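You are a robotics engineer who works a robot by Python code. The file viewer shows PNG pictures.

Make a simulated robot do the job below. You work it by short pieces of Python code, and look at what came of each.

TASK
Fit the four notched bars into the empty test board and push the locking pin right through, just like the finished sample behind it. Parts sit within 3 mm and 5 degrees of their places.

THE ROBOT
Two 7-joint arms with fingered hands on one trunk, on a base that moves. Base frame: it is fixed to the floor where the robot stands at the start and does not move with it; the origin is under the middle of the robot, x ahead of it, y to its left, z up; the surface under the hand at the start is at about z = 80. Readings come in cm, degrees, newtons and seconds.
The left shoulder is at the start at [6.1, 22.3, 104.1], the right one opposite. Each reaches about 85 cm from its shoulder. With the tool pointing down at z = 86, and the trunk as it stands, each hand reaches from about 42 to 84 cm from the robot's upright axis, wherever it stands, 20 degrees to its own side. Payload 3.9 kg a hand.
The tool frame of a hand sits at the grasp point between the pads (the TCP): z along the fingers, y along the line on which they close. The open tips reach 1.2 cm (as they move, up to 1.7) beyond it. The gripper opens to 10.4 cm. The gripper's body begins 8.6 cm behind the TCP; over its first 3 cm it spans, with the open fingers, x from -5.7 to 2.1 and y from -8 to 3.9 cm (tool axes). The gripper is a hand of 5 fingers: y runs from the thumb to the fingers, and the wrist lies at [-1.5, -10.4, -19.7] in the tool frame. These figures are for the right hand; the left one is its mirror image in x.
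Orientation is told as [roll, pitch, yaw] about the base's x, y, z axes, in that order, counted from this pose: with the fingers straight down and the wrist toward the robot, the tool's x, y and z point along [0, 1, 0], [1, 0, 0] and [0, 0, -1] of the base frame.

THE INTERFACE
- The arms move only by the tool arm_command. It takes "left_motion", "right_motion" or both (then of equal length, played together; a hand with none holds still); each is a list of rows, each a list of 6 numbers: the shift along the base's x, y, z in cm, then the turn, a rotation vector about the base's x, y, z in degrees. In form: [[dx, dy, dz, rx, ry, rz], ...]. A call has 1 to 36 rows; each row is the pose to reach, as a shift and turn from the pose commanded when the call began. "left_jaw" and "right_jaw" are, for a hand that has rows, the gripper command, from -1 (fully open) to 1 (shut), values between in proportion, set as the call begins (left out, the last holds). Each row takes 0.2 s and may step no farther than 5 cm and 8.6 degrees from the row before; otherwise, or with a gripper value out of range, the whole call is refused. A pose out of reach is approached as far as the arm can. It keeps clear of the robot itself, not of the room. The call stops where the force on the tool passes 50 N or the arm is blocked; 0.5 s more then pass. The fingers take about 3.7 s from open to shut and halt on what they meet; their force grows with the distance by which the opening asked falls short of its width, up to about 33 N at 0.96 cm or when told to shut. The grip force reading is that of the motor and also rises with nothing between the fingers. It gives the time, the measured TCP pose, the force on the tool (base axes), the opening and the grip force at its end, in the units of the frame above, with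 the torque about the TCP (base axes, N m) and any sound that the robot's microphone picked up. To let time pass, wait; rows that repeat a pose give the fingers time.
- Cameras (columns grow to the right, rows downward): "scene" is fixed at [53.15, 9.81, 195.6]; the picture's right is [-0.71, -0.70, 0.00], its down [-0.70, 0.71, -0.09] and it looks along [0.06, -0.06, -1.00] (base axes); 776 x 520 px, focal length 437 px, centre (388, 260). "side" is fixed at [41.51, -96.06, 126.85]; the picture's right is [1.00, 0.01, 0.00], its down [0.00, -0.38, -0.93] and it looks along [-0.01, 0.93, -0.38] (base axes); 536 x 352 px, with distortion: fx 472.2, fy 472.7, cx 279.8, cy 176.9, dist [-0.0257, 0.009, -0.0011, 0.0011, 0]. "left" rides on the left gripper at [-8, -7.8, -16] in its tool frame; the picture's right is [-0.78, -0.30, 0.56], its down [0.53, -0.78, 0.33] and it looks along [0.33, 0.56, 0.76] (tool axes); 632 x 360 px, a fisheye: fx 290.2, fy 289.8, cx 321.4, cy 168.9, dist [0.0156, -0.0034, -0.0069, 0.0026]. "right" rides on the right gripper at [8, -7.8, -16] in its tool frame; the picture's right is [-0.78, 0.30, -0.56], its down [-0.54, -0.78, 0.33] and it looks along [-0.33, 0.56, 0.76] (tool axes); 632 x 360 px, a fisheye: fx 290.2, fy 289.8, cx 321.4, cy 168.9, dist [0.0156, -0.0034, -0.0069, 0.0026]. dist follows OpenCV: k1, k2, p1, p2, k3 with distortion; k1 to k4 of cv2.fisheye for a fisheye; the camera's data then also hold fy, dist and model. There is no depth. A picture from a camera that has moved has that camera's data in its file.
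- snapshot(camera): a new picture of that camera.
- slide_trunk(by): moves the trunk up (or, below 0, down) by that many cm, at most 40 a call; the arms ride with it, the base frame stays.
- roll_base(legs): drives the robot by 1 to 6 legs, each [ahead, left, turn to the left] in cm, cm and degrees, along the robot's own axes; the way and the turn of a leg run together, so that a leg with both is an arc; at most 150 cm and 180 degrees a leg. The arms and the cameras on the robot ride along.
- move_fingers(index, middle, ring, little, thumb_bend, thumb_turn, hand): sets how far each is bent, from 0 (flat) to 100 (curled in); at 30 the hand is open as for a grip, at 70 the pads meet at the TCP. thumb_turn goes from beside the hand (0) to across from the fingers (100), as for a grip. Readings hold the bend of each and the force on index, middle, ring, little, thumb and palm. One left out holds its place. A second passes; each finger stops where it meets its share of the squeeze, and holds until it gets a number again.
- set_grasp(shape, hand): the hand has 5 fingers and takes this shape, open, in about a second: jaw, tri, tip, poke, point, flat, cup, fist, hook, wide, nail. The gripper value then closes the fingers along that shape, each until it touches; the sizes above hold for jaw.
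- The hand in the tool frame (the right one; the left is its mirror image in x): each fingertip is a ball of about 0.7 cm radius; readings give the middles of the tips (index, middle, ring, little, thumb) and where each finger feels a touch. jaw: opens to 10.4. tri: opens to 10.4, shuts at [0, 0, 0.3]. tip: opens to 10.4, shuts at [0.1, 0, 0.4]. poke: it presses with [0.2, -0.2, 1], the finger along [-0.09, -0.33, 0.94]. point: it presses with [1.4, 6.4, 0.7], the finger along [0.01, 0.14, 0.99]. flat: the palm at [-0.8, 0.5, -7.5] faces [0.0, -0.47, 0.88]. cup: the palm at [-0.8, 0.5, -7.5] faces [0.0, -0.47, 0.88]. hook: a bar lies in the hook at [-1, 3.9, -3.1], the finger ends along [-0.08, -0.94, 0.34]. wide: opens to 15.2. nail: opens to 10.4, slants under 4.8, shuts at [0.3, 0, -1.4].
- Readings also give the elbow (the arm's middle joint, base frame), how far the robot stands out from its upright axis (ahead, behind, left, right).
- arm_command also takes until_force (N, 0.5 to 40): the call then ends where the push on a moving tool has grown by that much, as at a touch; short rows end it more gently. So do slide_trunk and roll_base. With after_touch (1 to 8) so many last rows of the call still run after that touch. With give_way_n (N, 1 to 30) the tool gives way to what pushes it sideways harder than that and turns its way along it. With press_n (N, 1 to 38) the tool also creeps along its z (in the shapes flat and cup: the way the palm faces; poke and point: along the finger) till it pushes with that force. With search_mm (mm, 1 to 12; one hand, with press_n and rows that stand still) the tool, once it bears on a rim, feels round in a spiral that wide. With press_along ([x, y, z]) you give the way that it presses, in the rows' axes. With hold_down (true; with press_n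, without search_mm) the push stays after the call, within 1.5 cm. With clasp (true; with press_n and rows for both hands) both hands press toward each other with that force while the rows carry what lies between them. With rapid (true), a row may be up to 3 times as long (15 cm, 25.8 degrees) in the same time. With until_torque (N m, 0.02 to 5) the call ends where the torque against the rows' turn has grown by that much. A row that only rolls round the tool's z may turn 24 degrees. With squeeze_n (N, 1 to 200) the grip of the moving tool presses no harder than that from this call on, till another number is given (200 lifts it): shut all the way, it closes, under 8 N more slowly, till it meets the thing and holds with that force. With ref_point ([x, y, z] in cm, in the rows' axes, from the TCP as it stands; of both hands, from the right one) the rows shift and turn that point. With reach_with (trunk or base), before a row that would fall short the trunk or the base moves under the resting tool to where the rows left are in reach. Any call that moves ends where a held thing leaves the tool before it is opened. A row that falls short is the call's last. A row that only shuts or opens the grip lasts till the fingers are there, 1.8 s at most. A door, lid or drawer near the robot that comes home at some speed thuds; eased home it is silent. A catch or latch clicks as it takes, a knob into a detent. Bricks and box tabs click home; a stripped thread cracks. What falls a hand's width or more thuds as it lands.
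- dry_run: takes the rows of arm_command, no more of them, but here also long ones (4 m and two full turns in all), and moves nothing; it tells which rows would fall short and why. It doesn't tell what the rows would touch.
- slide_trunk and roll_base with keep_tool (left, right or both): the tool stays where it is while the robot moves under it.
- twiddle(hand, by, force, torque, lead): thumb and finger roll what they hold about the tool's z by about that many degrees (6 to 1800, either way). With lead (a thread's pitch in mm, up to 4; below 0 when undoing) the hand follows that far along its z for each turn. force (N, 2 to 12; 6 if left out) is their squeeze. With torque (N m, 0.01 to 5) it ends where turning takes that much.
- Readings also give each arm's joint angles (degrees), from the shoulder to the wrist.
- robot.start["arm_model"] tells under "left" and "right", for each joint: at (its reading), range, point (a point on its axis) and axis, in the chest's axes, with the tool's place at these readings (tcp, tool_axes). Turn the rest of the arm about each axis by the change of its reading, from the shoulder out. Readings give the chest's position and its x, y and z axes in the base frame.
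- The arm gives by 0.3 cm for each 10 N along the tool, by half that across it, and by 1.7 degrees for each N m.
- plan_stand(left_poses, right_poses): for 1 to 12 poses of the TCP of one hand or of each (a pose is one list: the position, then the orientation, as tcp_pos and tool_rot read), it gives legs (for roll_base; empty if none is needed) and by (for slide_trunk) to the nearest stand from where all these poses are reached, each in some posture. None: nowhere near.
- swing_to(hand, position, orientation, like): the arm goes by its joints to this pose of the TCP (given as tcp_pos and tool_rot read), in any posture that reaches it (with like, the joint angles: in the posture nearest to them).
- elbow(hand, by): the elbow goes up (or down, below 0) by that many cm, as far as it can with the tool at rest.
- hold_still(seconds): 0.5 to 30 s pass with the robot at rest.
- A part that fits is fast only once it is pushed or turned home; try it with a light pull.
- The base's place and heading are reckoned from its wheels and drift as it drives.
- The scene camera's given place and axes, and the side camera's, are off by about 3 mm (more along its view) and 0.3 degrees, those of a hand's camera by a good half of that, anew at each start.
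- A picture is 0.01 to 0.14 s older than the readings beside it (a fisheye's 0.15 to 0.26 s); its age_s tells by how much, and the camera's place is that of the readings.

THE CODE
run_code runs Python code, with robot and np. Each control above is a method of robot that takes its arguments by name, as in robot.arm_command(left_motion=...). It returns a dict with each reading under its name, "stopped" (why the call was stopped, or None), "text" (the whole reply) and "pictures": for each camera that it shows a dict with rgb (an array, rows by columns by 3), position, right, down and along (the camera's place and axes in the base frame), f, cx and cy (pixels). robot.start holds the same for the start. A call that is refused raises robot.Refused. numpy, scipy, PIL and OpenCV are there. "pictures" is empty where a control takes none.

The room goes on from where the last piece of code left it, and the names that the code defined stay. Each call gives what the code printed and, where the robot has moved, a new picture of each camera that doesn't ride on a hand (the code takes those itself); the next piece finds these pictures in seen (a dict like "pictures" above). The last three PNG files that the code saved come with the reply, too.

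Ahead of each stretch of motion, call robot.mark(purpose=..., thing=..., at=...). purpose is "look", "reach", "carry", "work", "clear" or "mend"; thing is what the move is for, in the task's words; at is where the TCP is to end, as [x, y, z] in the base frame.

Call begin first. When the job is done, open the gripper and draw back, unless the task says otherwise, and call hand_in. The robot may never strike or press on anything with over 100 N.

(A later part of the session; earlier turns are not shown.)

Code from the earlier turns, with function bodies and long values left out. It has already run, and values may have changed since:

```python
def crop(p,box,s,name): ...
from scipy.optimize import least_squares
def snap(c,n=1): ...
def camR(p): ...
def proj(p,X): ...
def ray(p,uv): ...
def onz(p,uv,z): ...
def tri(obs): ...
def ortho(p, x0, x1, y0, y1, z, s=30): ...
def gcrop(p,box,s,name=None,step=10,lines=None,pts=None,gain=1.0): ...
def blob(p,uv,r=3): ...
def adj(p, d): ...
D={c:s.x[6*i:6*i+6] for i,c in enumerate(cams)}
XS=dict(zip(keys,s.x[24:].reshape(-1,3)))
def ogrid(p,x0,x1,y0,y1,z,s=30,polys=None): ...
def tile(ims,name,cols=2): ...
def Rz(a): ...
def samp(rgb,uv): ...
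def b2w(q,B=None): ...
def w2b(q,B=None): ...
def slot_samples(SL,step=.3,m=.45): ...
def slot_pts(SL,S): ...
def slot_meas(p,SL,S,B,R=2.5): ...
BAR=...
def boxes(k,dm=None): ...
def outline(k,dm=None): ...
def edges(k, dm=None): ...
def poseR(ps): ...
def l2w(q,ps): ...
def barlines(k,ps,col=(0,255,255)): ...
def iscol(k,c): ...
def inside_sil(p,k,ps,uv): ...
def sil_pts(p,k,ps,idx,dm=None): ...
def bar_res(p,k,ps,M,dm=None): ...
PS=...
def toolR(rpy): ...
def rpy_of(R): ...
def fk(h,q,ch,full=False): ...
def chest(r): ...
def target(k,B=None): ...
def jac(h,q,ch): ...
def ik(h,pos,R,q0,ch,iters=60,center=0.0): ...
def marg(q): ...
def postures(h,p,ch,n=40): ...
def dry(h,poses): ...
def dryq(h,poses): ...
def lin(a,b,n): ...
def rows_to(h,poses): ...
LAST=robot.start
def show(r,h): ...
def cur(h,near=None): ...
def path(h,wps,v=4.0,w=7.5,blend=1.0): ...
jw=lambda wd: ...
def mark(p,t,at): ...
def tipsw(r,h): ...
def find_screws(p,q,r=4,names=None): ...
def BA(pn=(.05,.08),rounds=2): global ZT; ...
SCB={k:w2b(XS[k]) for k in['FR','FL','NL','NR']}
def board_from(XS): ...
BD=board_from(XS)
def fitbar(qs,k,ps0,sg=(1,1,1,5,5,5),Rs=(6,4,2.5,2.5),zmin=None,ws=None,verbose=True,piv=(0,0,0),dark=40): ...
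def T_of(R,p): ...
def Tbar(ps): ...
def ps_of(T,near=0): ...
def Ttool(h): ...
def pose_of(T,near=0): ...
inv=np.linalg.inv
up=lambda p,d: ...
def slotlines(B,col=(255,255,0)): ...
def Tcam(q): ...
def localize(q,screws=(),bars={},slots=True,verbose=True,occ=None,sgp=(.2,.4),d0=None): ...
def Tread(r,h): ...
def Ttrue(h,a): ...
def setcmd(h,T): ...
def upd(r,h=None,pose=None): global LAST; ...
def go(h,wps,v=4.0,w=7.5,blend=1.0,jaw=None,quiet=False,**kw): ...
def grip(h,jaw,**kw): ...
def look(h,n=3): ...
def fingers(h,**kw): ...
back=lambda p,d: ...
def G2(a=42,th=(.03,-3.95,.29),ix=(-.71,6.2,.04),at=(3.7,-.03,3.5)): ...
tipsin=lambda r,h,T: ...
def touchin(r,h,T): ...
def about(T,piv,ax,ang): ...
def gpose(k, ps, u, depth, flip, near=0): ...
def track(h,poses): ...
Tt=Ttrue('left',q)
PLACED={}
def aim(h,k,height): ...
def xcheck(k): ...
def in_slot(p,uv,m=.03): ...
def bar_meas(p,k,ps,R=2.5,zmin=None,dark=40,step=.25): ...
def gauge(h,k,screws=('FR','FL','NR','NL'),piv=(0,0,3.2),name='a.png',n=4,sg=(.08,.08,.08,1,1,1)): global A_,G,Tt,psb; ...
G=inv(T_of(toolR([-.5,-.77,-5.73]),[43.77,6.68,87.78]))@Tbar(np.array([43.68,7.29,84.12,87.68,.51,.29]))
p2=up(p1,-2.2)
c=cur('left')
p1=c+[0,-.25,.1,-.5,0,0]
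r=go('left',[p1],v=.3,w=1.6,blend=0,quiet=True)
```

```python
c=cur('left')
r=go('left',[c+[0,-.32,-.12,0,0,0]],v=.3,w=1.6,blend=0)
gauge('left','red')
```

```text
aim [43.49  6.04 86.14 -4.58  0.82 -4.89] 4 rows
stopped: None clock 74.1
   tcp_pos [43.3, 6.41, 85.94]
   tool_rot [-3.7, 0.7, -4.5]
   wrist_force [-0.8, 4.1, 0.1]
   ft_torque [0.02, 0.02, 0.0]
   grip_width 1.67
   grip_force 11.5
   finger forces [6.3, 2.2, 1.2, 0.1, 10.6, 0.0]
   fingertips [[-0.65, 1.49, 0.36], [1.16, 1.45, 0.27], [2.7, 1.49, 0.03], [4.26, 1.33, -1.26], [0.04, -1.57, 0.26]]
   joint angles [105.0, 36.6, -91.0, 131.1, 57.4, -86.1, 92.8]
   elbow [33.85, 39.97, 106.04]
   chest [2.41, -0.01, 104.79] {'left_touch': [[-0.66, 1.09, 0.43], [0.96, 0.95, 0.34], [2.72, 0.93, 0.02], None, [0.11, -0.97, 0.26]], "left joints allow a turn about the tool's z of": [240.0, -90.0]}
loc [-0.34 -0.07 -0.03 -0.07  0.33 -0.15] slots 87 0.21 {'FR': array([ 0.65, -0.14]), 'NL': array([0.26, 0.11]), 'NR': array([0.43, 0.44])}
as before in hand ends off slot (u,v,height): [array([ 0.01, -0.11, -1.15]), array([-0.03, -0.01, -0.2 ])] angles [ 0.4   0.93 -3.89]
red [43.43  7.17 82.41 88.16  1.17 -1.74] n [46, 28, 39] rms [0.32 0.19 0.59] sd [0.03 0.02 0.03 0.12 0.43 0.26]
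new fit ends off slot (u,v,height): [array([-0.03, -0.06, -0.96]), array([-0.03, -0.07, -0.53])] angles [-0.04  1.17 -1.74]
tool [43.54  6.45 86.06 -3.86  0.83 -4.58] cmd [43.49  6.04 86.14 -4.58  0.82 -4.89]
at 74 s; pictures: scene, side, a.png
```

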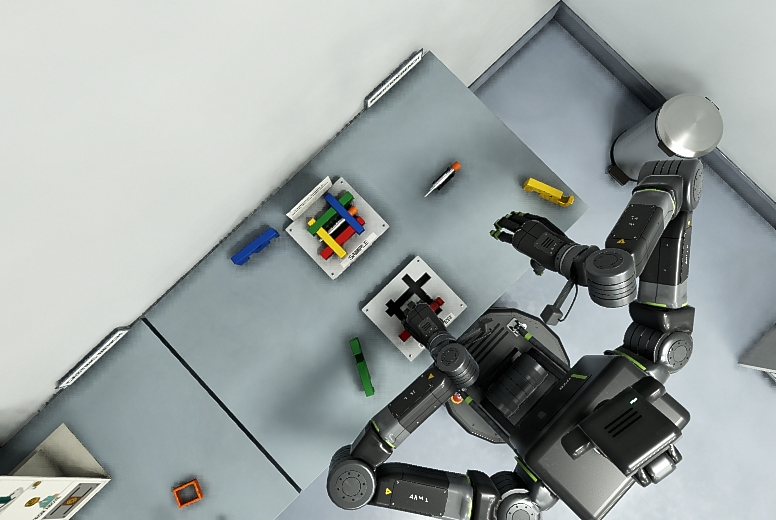

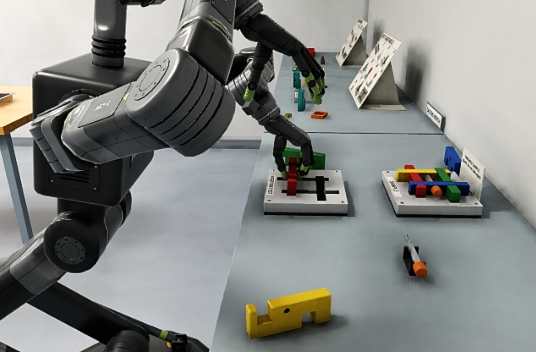

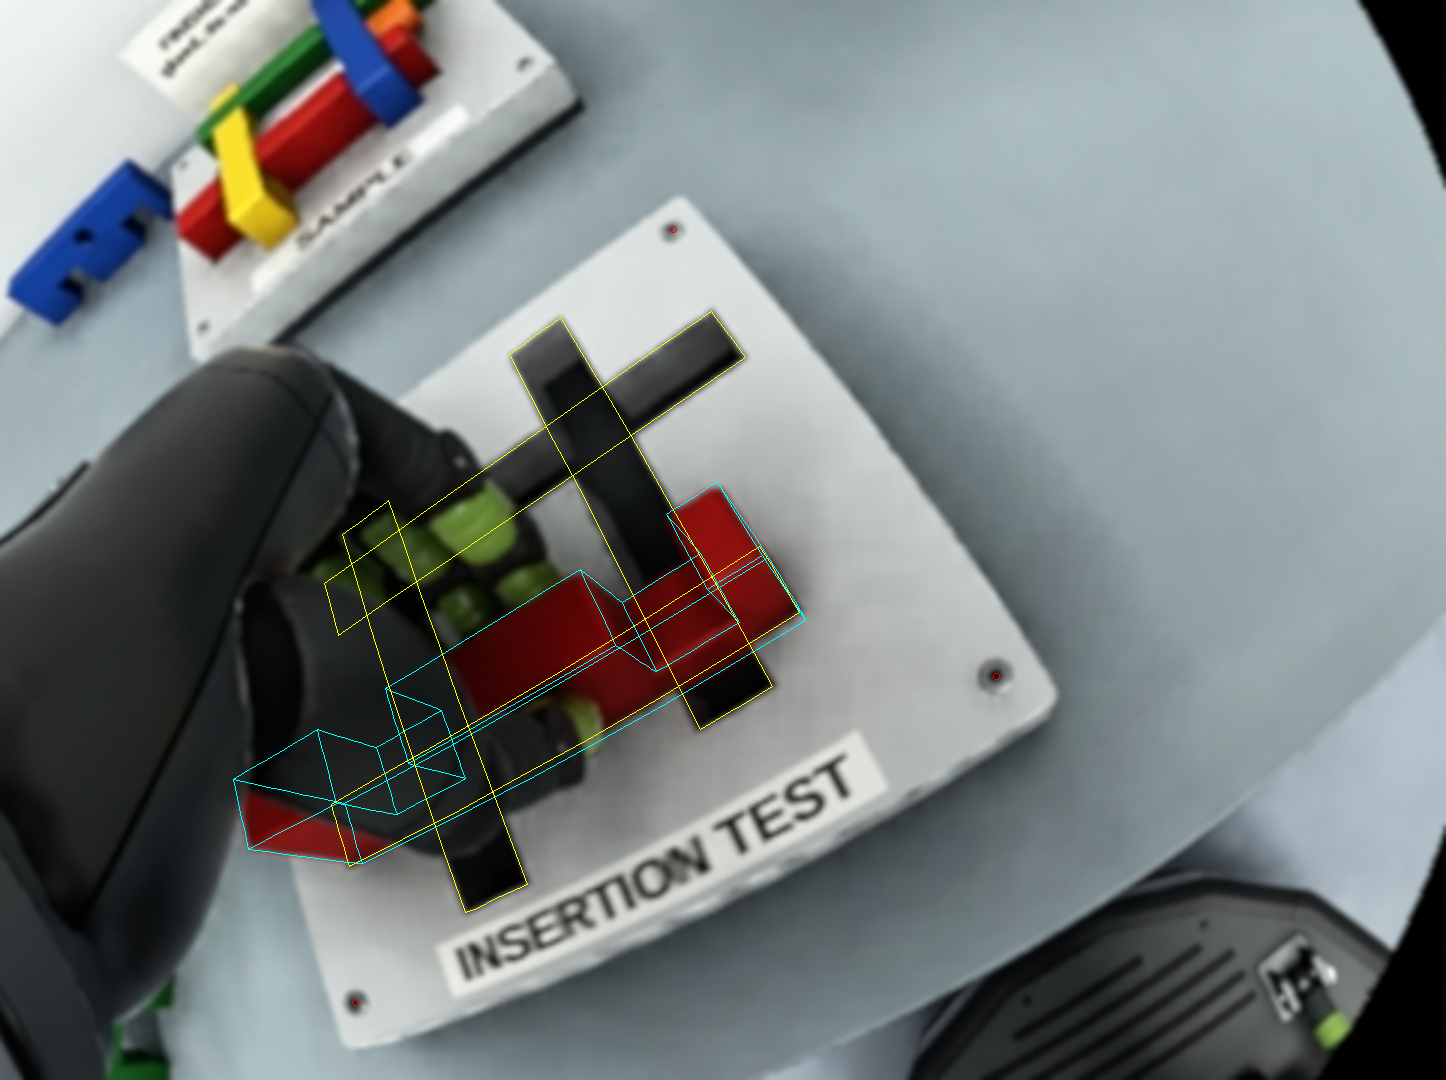

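```python
c=cur('left')
r=go('left',[c+[-.05,.17,-.25,-.8,0,0],c+[-.05,.2,-1.45,-1.2,0,0]],v=.3,w=1.6,blend=0,until_force=7)
gauge('left','red')
```

```text
aim [43.44  6.24 84.69 -5.78  0.82 -4.89] 8 rows
stopped: None clock 75.9
   tcp_pos [43.37, 6.56, 84.6]
   tool_rot [-5.0, 0.6, -4.4]
   wrist_force [-0.7, 2.3, 2.3]
   ft_torque [0.0, 0.04, -0.01]
   grip_width 1.63
   grip_force 11.7
   finger forces [5.8, 2.1, 1.4, 0.0, 10.1, 0.1]
   fingertips [[-0.65, 1.49, 0.36], [1.08, 1.45, 0.36], [2.7, 1.38, 0.03], [4.26, 1.33, -1.26], [0.1, -1.44, 0.28]]
   joint angles [102.8, 37.7, -91.8, 131.6, 54.6, -84.4, 93.4]
   elbow [33.25, 40.74, 104.94]
   chest [2.38, -0.03, 104.8] {'left_touch': [[-0.55, 1.04, 0.44], [1.07, 0.87, 0.46], [2.7, 0.9, 0.02], None, [0.08, -1.03, 0.32]], "left joints allow a turn about the tool's z of": [240.0, -90.0]}
loc [-0.24 -0.12 -0.06 -0.23  0.14 -0.06] slots 88 0.25 {'FR': array([0.47, 0.15]), 'NL': array([0.71, 0.18]), 'NR': array([0.63, 0.28])}
as before in hand ends off slot (u,v,height): [array([-0.04, -0.09, -2.12]), array([-0.05, -0.06, -1.97])] angles [ 0.12  1.23 -0.6 ]
red [43.42  7.15 81.1  88.19  1.22  0.38] n [32, 8, 23] rms [0.28 0.24 0.46] sd [0.06 0.02 0.04 0.18 0.77 0.33]
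new fit ends off slot (u,v,height): [array([-0.05, -0.05, -2.04]), array([-0.06, -0.06, -2.13])] angles [-0.01  1.22  0.38]
tool [43.56  6.51 84.79 -5.01  0.84 -4.44] cmd [43.44  6.24 84.69 -5.78  0.82 -4.89]
at 76 s; pictures: scene, side, a.png
```

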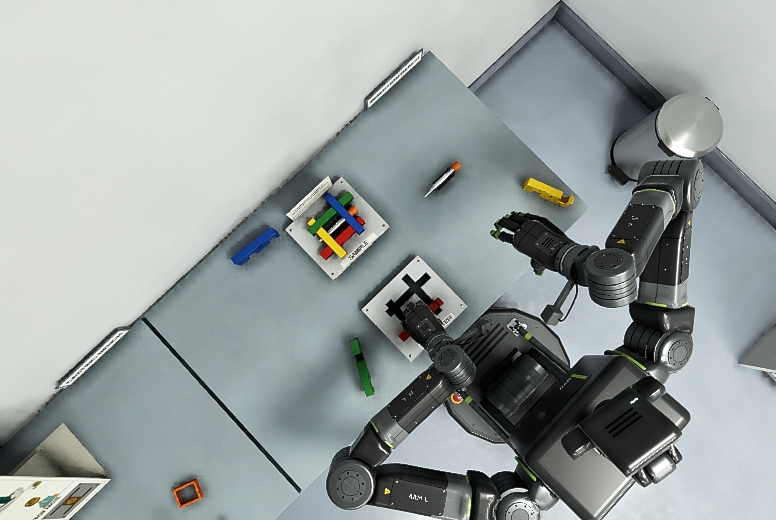

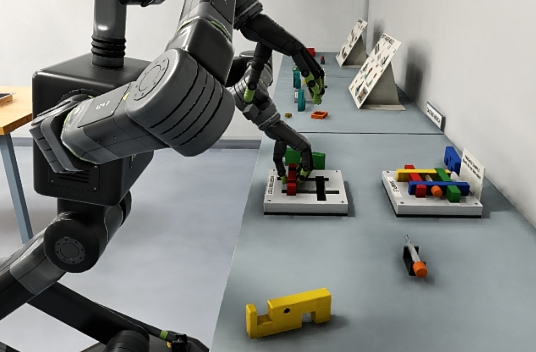

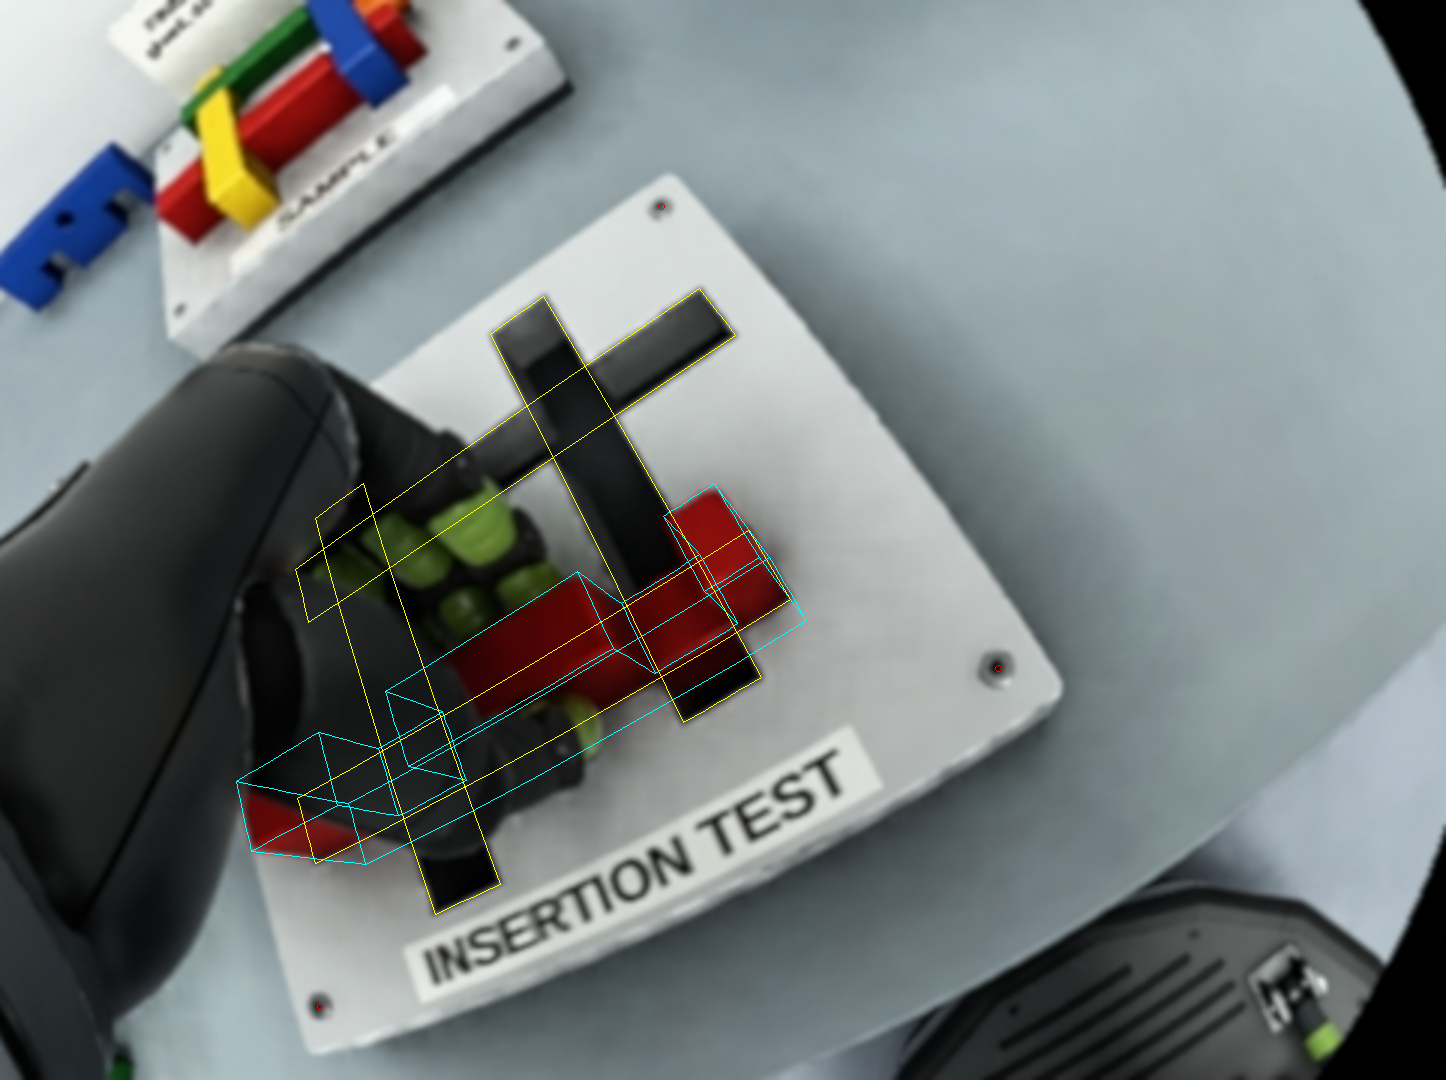

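```python
park=np.array([45,31,95,0,0,12.])
mark('clear','red notched bar',park)
r=grip('left',jw(4.0))
c=cur('left')
r=go('left',[up(c,5),park],v=4,w=7,quiet=True); print(r['stopped'],r['left_tcp_pos'],r['left_tool_rot'])
S6=[adj(snap(c,4),D[c]) for c in('scene','side')]
ar=localize(look('right'),['FR','FL','NL','NR'],{},occ={'red':target('red')})
ps=fitbar(S6+[ar],'red',target('red'),sg=(.2,.2,.3,1,1,1),Rs=(2.5,2.5),zmin=83.3); print(w2b(ps[:3]))
PLACED['red']=target('red')-[0,0,.06,0,0,0]
ps=fitbar(S6+[ar],'yellow',PS['yellow'],sg=(1,1,.01,5,.01,.01),Rs=(2.5,2.5))
gp=gpose('yellow',PS['yellow'],.65,1.0,1); E=gpose('yellow',target('yellow'),.65,1.0,1); print(gp,E)
setcmd('right',Tread(LAST,'right'))
w=[up(gp,10)+[0,2,0,0,0,8],up(gp,4.2)]
print(track('right',path('right',w)+[gp,up(gp,6)]+lin(up(gp,6),up(E,6),12)+[E]).round()[::2])
print(dryq('right',path('right',w)+[gp,up(gp,6)]+lin(up(gp,6),up(E,6),12)+[E]))
```

```text
stopped: None clock 77.3
   tcp_pos [43.27, 6.46, 84.5]
   tool_rot [-5.0, 0.7, -4.5]
   wrist_force [-0.5, 0.4, -0.4]
   ft_torque [0.02, 0.01, -0.03]
   grip_width 4.04
   grip_force 0.1
   finger forces [0.0, 0.1, 0.0, 0.0, 0.0, 0.0]
   fingertips [[-0.62, 2.72, 0.33], [1.12, 2.65, 0.36], [2.83, 2.66, 0.01], [4.35, 2.97, -1.21], [0.03, -2.78, 0.32]]
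   joint angles [102.6, 37.7, -91.9, 131.6, 54.5, -84.4, 93.5]
   elbow [33.46, 40.73, 104.94]
   chest [2.51, -0.02, 104.67] {'left_mean force': [-0.26, 0.8, 0.84], 'right_mean force': [-0.08, 0.12, 0.05], "left joints allow a turn about the tool's z of": [240.0, -90.0]}
None [44.92, 31.31, 94.55] [0.4, -0.2, 12.3]
loc [ 0.02 -0.01 -0.01 -0.1  -0.01 -0.1 ] slots 154 0.08 {'FR': array([0.33, 0.08]), 'FL': array([ 0.1 , -0.01]), 'NL': array([0.18, 0.17]), 'NR': array([0.3 , 0.24])}
red [43.36  7.09 81.26 88.04  0.66  0.96] n [41, 38, 61] rms [0.14 0.3  0.13] sd [0.06 0.04 0.06 0.13 0.81 0.53]
[-3.25 -0.12 -1.92]
yellow [ 41.74 -39.44  80.21  19.91  -0.    -0.  ] n [146, 117, 100] rms [0.44 0.3  0.26] sd [0.01 0.01 0.01 0.16 0.01 0.01]
[ 42.35 -39.28  83.77   0.     0.   -69.95] [46.21 10.89 84.73  0.    0.   88.2 ]
[[ 122.   43.  -63.  120.   89. -111.   75.   29.  -43.  114.    0.]
 [ 122.   50.  -68.  125.   86. -112.   84.   27.  -46.  113.    0.]
 [ 120.   58.  -74.  128.   81. -114.   92.   24.  -49.  111.    0.]
 [ 120.   64.  -81.  129.   76. -115.   99.   21.  -51.  110.    0.]
 [ 118.   70.  -88.  127.   70. -115.  106.   19.  -52.  108.    0.]
 [ 112.   72.  -94.  126.   64. -112.  115.   18.  -53.  106.    0.]
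 [ 106.   73.  -98.  126.   58. -107.  119.   18.  -53.  105.    0.]
 [ 113.   70.  -93.  130.   65. -109.  110.   19.  -52.  107.    0.]
 [ 114.   64.  -92.  135.   65.  -99.   98.   22.  -51.  108.    0.]
 [ 113.   56.  -91.  135.   65.  -87.   83.   26.  -48.  108.    0.]
 [ 111.   47.  -89.  129.   68.  -74.   64.   29.  -45.  109.    0.]
 [ 109.   36.  -88.  118.   77.  -63.   38.   33.  -40.  108.    0.]
 [ 106.   22.  -85.  101.   93.  -59.    5.   37.  -33.  107.    0.]
 [  98.   14.  -86.   91.   96.  -57.  -14.   38.  -28.  103.    0.]]
every row is in reach
at 80 s; pictures: scene, side
```

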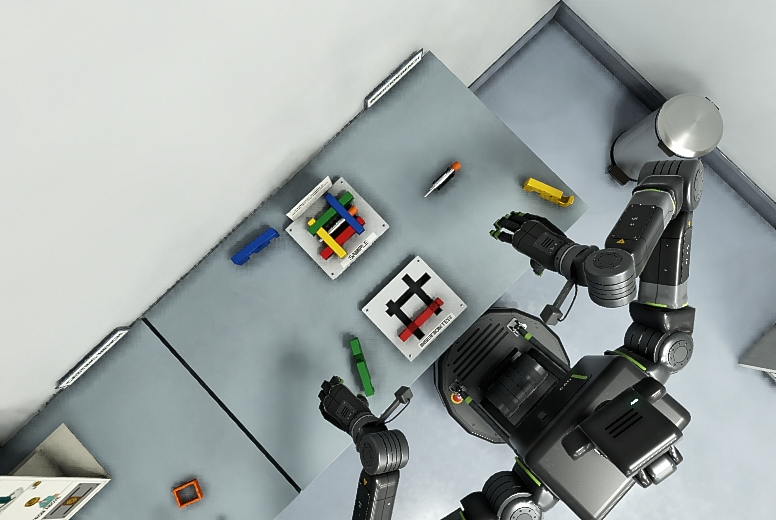

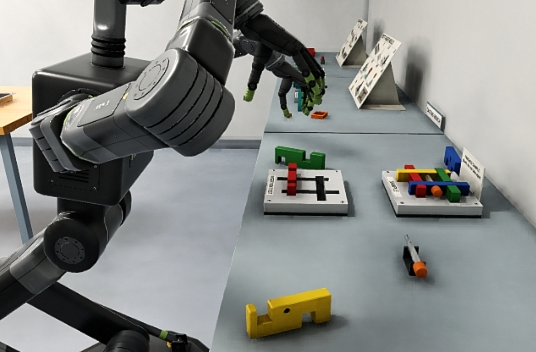

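```python
def hover_loc(h,k,ps,name='a.png'):
    q=look(h); a=localize(q,[],{k:ps},slots=False,sgp=(.3,.3)); Tt=Ttrue(h,a)
    e=(inv(Tbar(ps))@Tt)[:3,3]; print('tool',pose_of(Tt),'tcp in bar',e)
    gcrop(a,(130,30,502,350),3,name,step=0,lines=barlines(k,ps),pts=list(tipsin(LAST,h,Tt)))
    return Tt,e
PS['yellow']=ps
gp=gpose('yellow',PS['yellow'],.75,1.0,1)
mark('reach','yellow notched bar',gp)
r=go('right',[up(gp,10)+[0,2,0,0,0,8],up(gp,4.0)],jaw=jw(4.0))
Tt,e=hover_loc('right','yellow',PS['yellow'])
```

```text
aim [ 42.45 -39.19  87.76   0.    -0.   -70.09] 12 rows
stopped: None clock 83.4
   tcp_pos [42.39, -39.38, 87.91]
   tool_rot [-0.2, 0.0, -70.0]
   wrist_force [0.2, 0.4, 0.1]
   ft_torque [0.01, -0.01, -0.04]
   grip_width 3.78
   grip_force 0.2
   finger forces [0.0, 0.0, 0.0, 0.0, 0.0, 0.0]
   fingertips [[0.56, 2.74, 0.39], [-1.09, 2.66, 0.34], [-2.7, 2.72, -0.03], [-4.3, 3.01, -1.2], [0.03, -2.8, 0.28]]
   joint angles [119.2, 72.3, -103.9, 125.8, 64.7, -109.1, 117.0]
   elbow [17.12, -52.98, 107.59]
   chest [2.44, 0.0, 104.61] {"right joints allow a turn about the tool's z of": [70.0, -270.0]}
loc [-0.34  0.16 -0.13  0.04 -0.02  0.1 ] slots 0 None {}
tool [ 42.68 -39.08  87.81  -0.05   0.1  -69.97] tcp in bar [1.01 0.02 7.6 ]
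at 83 s; pictures: scene, side, a.png
```

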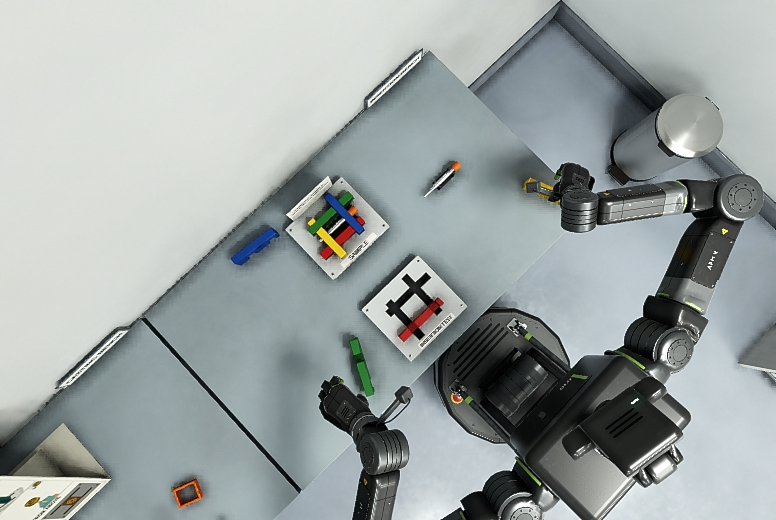

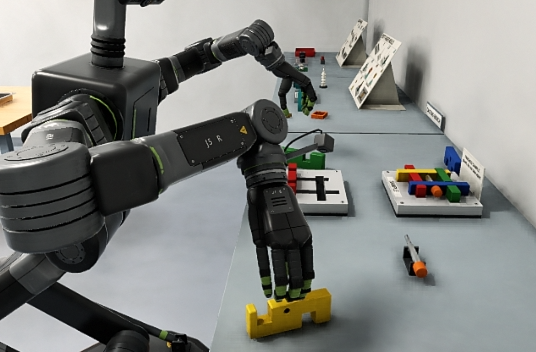

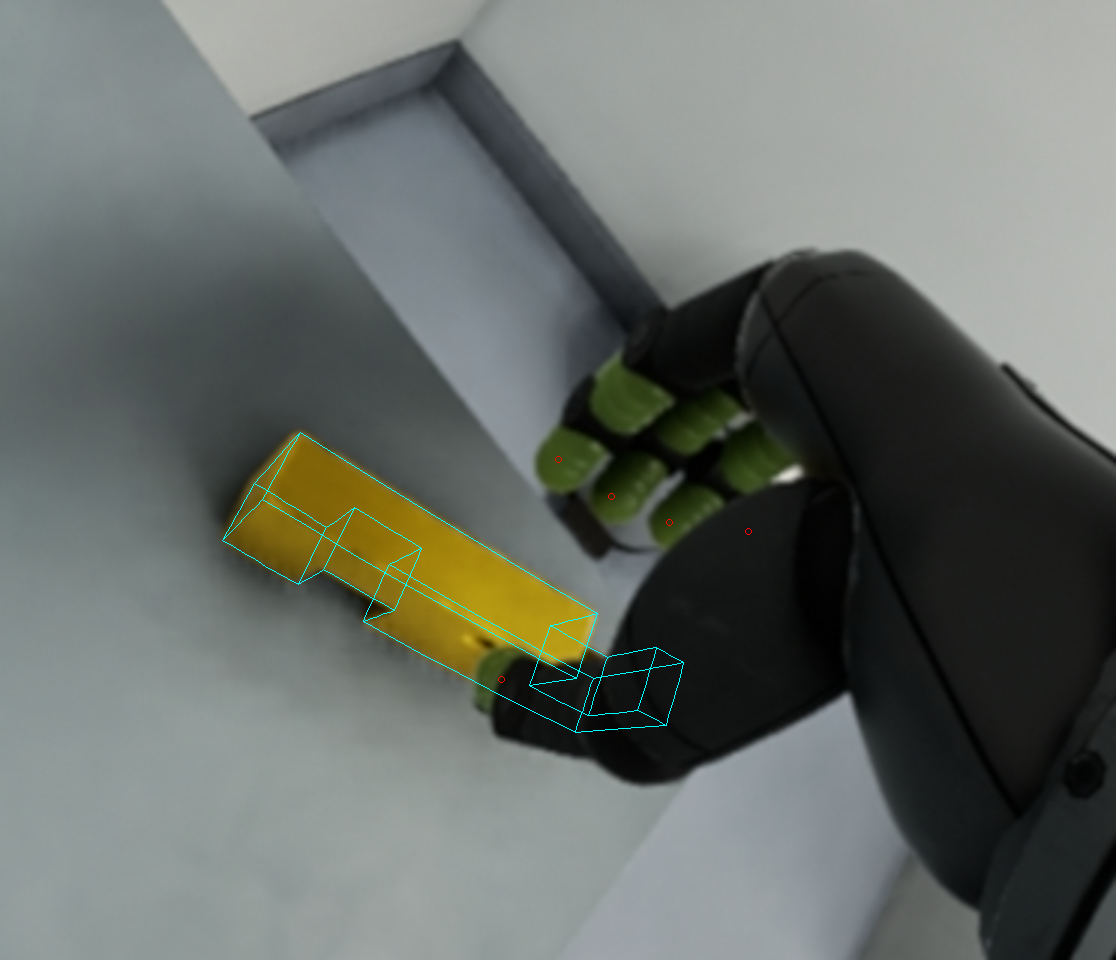

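```python
def inhand(h,k,ps0,piv,name='a.png'):
    global G,Tt
    q=look(h); Tt=Ttrue(h,q)
    ps=fitbar([q],k,ps0 if ps0 is not None else ps_of(Tt@G),sg=(.3,.3,.2,3,3,3),piv=piv,dark=25)
    G=inv(Tt)@Tbar(ps); print('touch in bar',touchin(LAST,h,inv(G)),'tcp in bar',inv(G)[:3,3])
    print('tool pose at place',pose_of(Tbar(target(k))@inv(G)))
    gcrop(q,(130,30,502,350),3,name,step=0,lines=barlines(k,ps)); return ps
setcmd('right',Tt)
r=go('right',[gp],v=2,quiet=True)
Tt,e=hover_loc('right','yellow',PS['yellow'])
if abs(e[1])<.25 and abs(e[2]-3.55)<.22 and abs(e[0]-.8)<.2:
    G=inv(Tt)@Tbar(PS['yellow'])
    r=grip('right',jw(1.25),squeeze_n=12)
    ps=inhand('right','yellow',None,(.75,0,3.2))
    gcrop(snap('side',3),(235,260,345,350),8,'b.png')
```

```text
loc [-0.17 -0.   -0.17 -0.08 -0.1   0.17] slots 0 None {}
tool [ 42.48 -39.23  83.91  -0.04   0.19 -70.22] tcp in bar [ 0.76 -0.05  3.69]
stopped: None clock 85.9
   tcp_pos [42.02, -39.38, 83.9]
   tool_rot [-0.2, 0.0, -70.0]
   wrist_force [-0.3, 0.2, 1.0]
   ft_torque [-0.04, 0.01, -0.01]
   grip_width 1.78
   grip_force 8.3
   finger forces [5.0, 0.5, 0.9, 0.1, 5.8, 0.1]
   fingertips [[0.65, 1.58, 0.41], [-1.11, 1.52, 0.31], [-2.8, 1.18, -0.04], [-4.25, 1.29, -1.12], [0.04, -1.56, 0.3]]
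   joint angles [113.8, 72.7, -106.1, 126.6, 59.9, -105.2, 120.2]
   elbow [17.4, -53.18, 106.19]
   chest [2.44, -0.01, 104.61] {'left_mean force': [-0.22, -0.23, 0.11], 'right_mean force': [0.17, 0.22, -0.16], 'right_touch': [[0.72, 1.11, 0.34], [-1.05, 0.76, 0.3], [-2.75, 0.55, 0.03], None, [0.18, -1.03, 0.28]], "right joints allow a turn about the tool's z of": [60.0, -270.0]}
yellow [ 41.77 -39.51  80.29  13.47   2.92  -0.2 ] n [53] rms [0.18] sd [0.02 0.06 0.16 0.31 0.79 0.5 ]
touch in bar [array([ 1.51, -0.9 ,  3.35]), array([-0.29, -0.75,  3.4 ]), array([-2.  , -0.72,  3.68]), None, array([0.73, 1.17, 3.32])] tcp in bar [0.67 0.14 3.65]
tool pose at place [46.19 10.76 84.83 -0.81 -2.76 94.72]
at 86 s; pictures: scene, side, a.png, b.png
```

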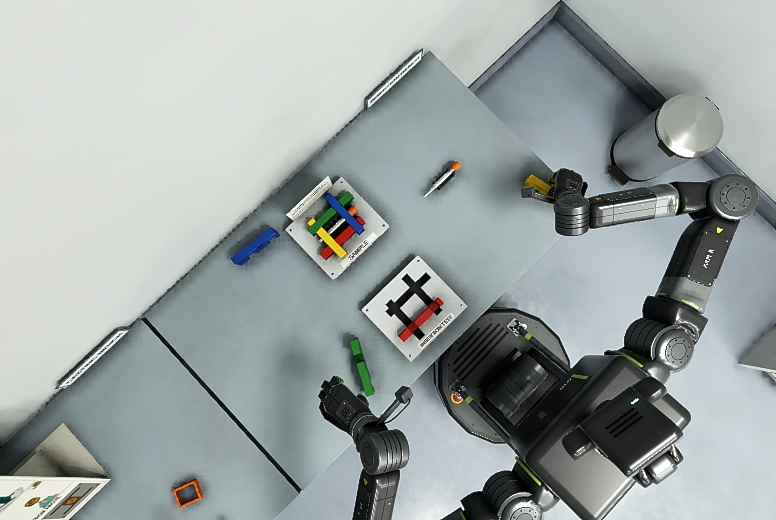

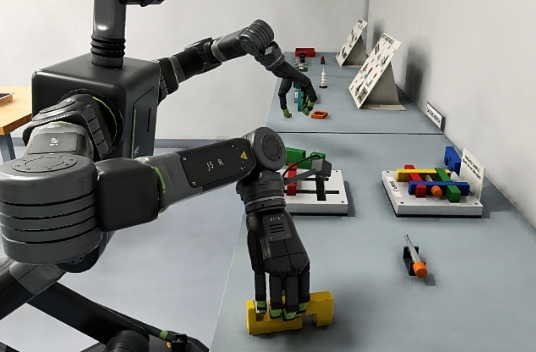

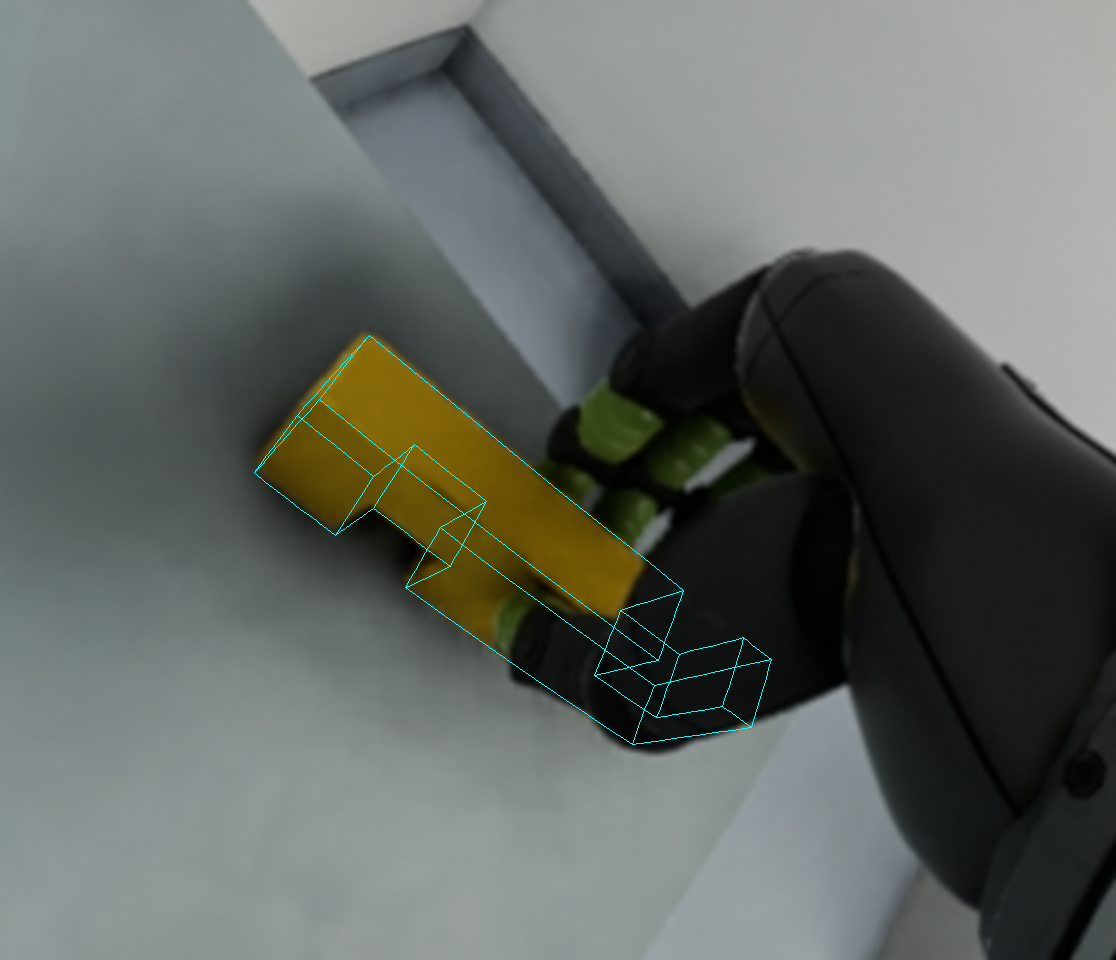

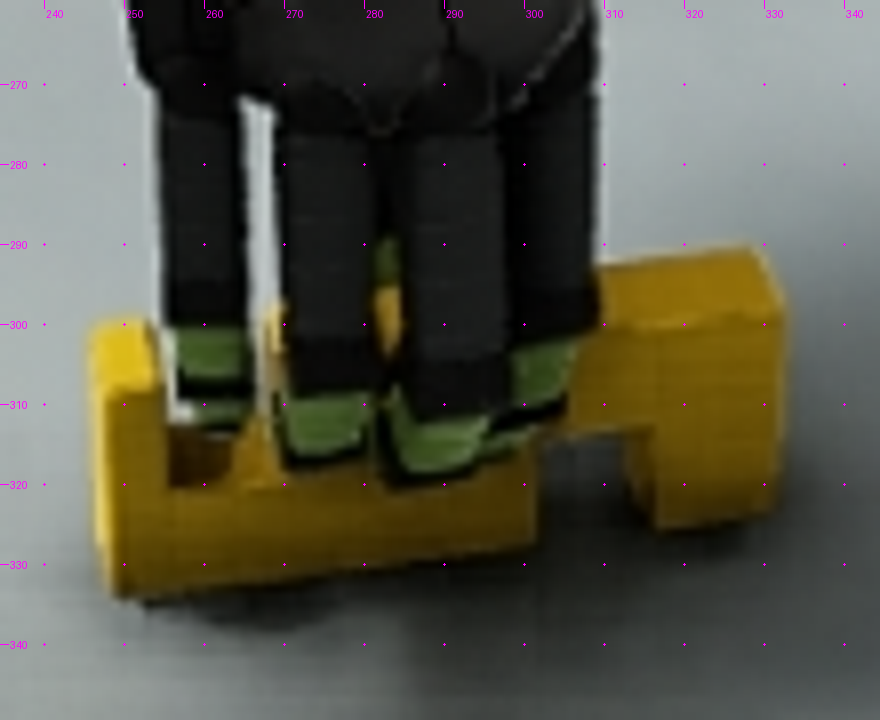

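```python
E=pose_of(Tbar(target('yellow'))@inv(G)); mark('carry','yellow notched bar',E)
r=go('right',[up(cur('right'),.7)],v=.6)
q=look('right'); Tt=Ttrue('right',q); S6=[adj(snap(c,4),D[c]) for c in('scene','side')]
pf=fitbar(S6,'yellow',ps_of(Tt@G),sg=(.3,.3,.2,3,3,3),piv=(.75,0,3.2),Rs=(2.5,2.5,2.5))
ps=inhand('right','yellow',pf,(.75,0,3.2))
```

```text
aim [ 42.45 -39.19  84.46   0.    -0.   -70.09] 4 rows
stopped: None clock 87.2
   tcp_pos [42.08, -39.32, 84.63]
   tool_rot [-0.3, 0.0, -70.0]
   wrist_force [0.0, -0.3, -0.9]
   ft_torque [-0.02, -0.02, 0.01]
   grip_width 1.68
   grip_force 11.6
   finger forces [6.1, 1.1, 0.7, 0.1, 7.5, 0.1]
   fingertips [[0.65, 1.58, 0.41], [-1.11, 1.52, 0.31], [-2.7, 1.31, -0.02], [-4.25, 1.29, -1.12], [0.04, -1.56, 0.3]]
   joint angles [114.4, 72.6, -105.3, 126.8, 60.8, -106.1, 119.9]
   elbow [17.42, -52.86, 106.27]
   chest [2.45, -0.01, 104.61] {'right_touch': [[0.71, 1.07, 0.46], [-1.11, 0.93, 0.29], [-2.54, 0.72, -0.03], None, [0.21, -0.99, 0.33]], "right joints allow a turn about the tool's z of": [60.0, -270.0]}
yellow [ 41.74 -39.93  81.23  14.44  -3.9    1.92] n [55, 81] rms [0.79 0.44] sd [0.02 0.06 0.04 0.5  0.91 0.38]
yellow [ 41.76 -39.43  81.17  14.     1.46   0.27] n [54] rms [0.22] sd [0.02 0.06 0.15 0.28 0.71 0.41]
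touch in bar [array([ 1.47, -1.06,  3.04]), array([-0.35, -1.11,  3.21]), array([-1.8 , -1.05,  3.53]), None, array([0.75, 0.94, 3.12])] tcp in bar [ 0.65 -0.06  3.48]
tool pose at place [46.22 10.95 84.66 -0.04 -1.4  94.28]
at 87 s; pictures: scene, side, a.png
```

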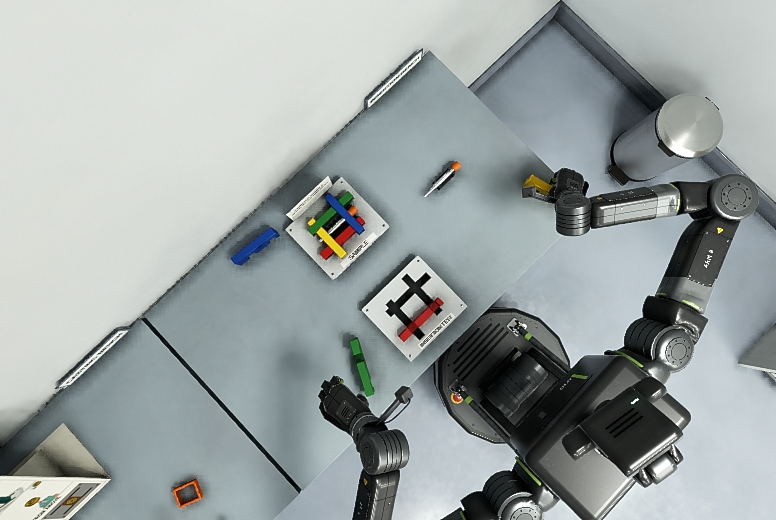

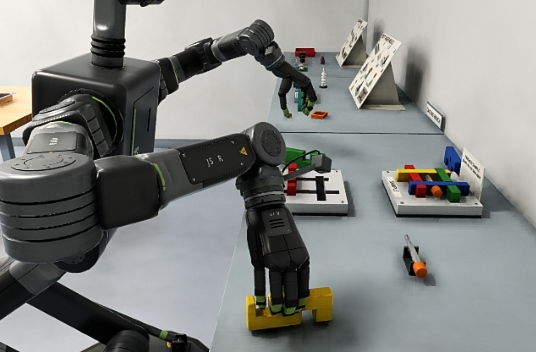

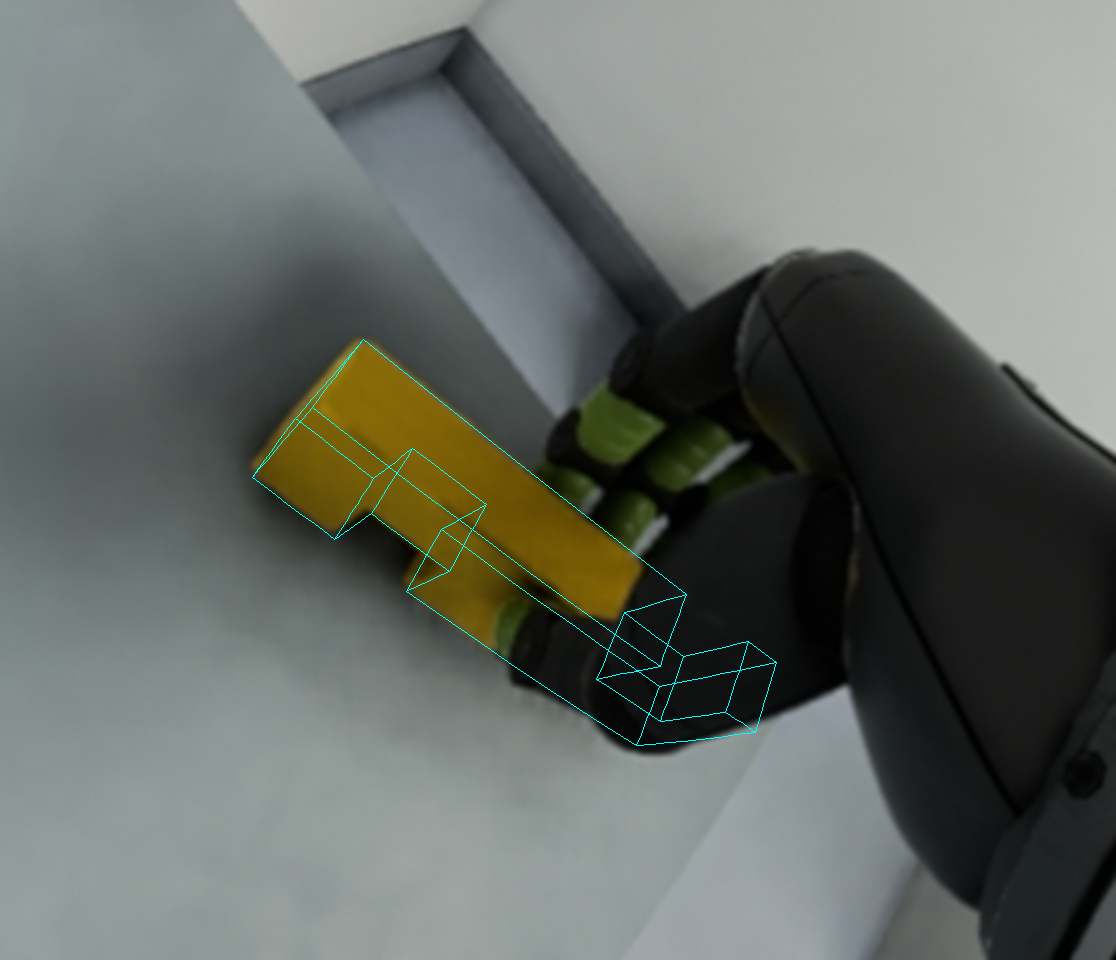

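```python
def free_screws(q,occ):
    return [s for s in SCB if not any(inside_sil(q,kk,pp,proj(q,XS[s])[None])[0] for kk,pp in occ.items()) and samp(q['rgb'],proj(q,XS[s]+.65*np.array([[1,0,0],[-1,0,0],[0,1,0],[0,-1,0]]))).min()>90 and 10<proj(q,XS[s])[1]<350]
def fitheld(h,qs,k,ps0,Tt,sg,piv,ws):
    ps=np.array(ps0); c0=l2w(piv,ps0); tp=tipsin(LAST,h,Tt)
    for R in (5,3,2.5):
        M=[bar_meas(q,k,ps,R if q.get('model')=='fisheye' else 2.5,83.25,18) for q in qs]
        def f(x):
            t=(tp-x[:3])@poseR(x)
            return np.concatenate([w*bar_res(q,k,x,m)/.5 for q,m,w in zip(qs,M,ws)]+[np.r_[l2w(piv,x)-c0,x[3:]-ps0[3:]]/np.array(sg),[(t[0,1]+t[4,1])/2/.08]])
        s=least_squares(f,ps,loss='cauchy',f_scale=1.5); ps=s.x
    print(k,ps,'n',[len(m[0]) for m in M],'med',np.round([np.median(np.abs(bar_res(q,k,ps,m))) if len(m[0]) else 0 for q,m in zip(qs,M)],2),'sd',np.sqrt(np.diag(np.linalg.pinv(s.jac.T@s.jac))))
    return ps,M
def gauge(h,k,piv=(0,0,3.2),n=4,sg=(.1,.1,.1,1.5,1.5,1.5),other=True):
    global G,Tt,A_,psb
    q=look(h,n); Tq=Ttrue(h,q); tg=target(k); ps=ps_of(Tq@G,tg[3])
    occ=dict(PLACED); occ[k]=ps
    a=localize(q,free_screws(q,occ),{},occ=occ); Tt=Ttrue(h,a); A_=a
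    qs=[a]+[adj(snap(c,4),D[c]) for c in('scene','side')]
    if other:
        o=look('left' if h=='right' else 'right',n); qs.append(localize(o,free_screws(o,occ),{},occ=occ))
    def rep(t,ps): print(t,'ends off slot (u,v,height):',[(l2w([u,0,0],ps)-tg[:3])@poseR(tg)-[u,0,2] for u in BAR[k]['u']],'angles',ps[3:]-tg[3:])
    ps=ps_of(Tt@G,tg[3]); rep('as before in hand',ps)
    psb,M=fitheld(h,qs,k,ps,Tt,sg,piv,[1,.7,.7,1])
    G=inv(Tt)@Tbar(psb); rep('new fit',psb)
    print('tool',pose_of(Tt),'cmd',cur(h))
    ims=[]
    for p,m in zip(qs,M):
        uv=proj(p,b2w([[x,y,z] for x in(-8.5,8.5) for y in(-9.5,9.5) for z in(0,4)])); H,W=p['rgb'].shape[:2]
        box=(int(max(0,uv[:,0].min()-5)),int(max(0,uv[:,1].min()-15)),int(min(W,uv[:,0].max()+5)),int(min(H,uv[:,1].max()+5)))
        s=min(900/(box[2]-box[0]),760/(box[3]-box[1]))
        ims.append(gcrop(p,box,s,step=0,lines=barlines(k,psb)+slotlines(BD)))
    tile(ims,'a.png')
E=pose_of(Tbar(target('yellow'))@inv(G))
c=cur('right'); A=up(c,5); A[0]+=2; A[5]+=8
B=up(E,6); B[1]-=12; B[5]-=35
r=go('right',[A,B,up(E,5.7),up(E,5.1)],v=3,w=7.8,blend=1.2)
gauge('right','yellow')
```

```text
aim [46.22 10.95 89.76 -0.04 -1.4  94.28] 25 rows
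stopped: None clock 92.8
   tcp_pos [45.96, 10.9, 89.78]
   tool_rot [0.0, -1.9, 94.1]
   wrist_force [0.0, -0.1, -1.4]
   ft_torque [0.03, 0.03, -0.02]
   grip_width 1.63
   grip_force 11.7
   finger forces [7.8, 1.7, 1.2, 0.1, 11.2, 0.0]
   fingertips [[0.67, 1.49, 0.44], [-0.98, 1.3, 0.21], [-2.8, 0.98, -0.05], [-4.32, 1.2, -1.09], [0.01, -1.41, 0.19]]
   joint angles [104.9, 14.8, -86.6, 89.3, 108.5, -58.0, -22.9]
   elbow [38.34, -28.64, 106.62]
   chest [2.37, 0.19, 104.79] {'right_touch': [[0.62, 1.11, 0.37], [-0.92, 0.71, 0.19], [-2.58, 0.4, 0.02], None, [0.18, -0.91, 0.2]], "right joints allow a turn about the tool's z of": [170.0, -90.0]}
loc [ 0.11  0.01  0.13 -0.07  0.02  0.06] slots 93 0.28 {'NL': array([-0.96,  0.94]), 'NR': array([-0.53, -0.14])}
loc [ 0.02 -0.06  0.    0.04  0.19 -0.19] slots 22 0.17 {'FL': array([-0.44,  0.65]), 'NL': array([-0.59,  1.71])}
as before in hand ends off slot (u,v,height): [array([0.29, 0.16, 3.22]), array([0.29, 0.1 , 3.28])] angles [-0.26 -0.54 -0.27]
yellow [ 46.41  10.73  86.15 172.48   0.73   0.2 ] n [55, 54, 84, 37] med [0.1  0.66 0.48 0.24] sd [0.01 0.02 0.02 0.13 0.36 0.18]
new fit ends off slot (u,v,height): [array([0.48, 0.71, 2.99]), array([ 0.41, -0.53,  2.94])] angles [-5.71  0.73  0.2 ]
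tool [45.94 10.8  89.9   0.17 -1.97 94.02] cmd [46.22 10.95 89.76 -0.04 -1.4  94.28]
at 93 s; pictures: scene, side, a.png
```

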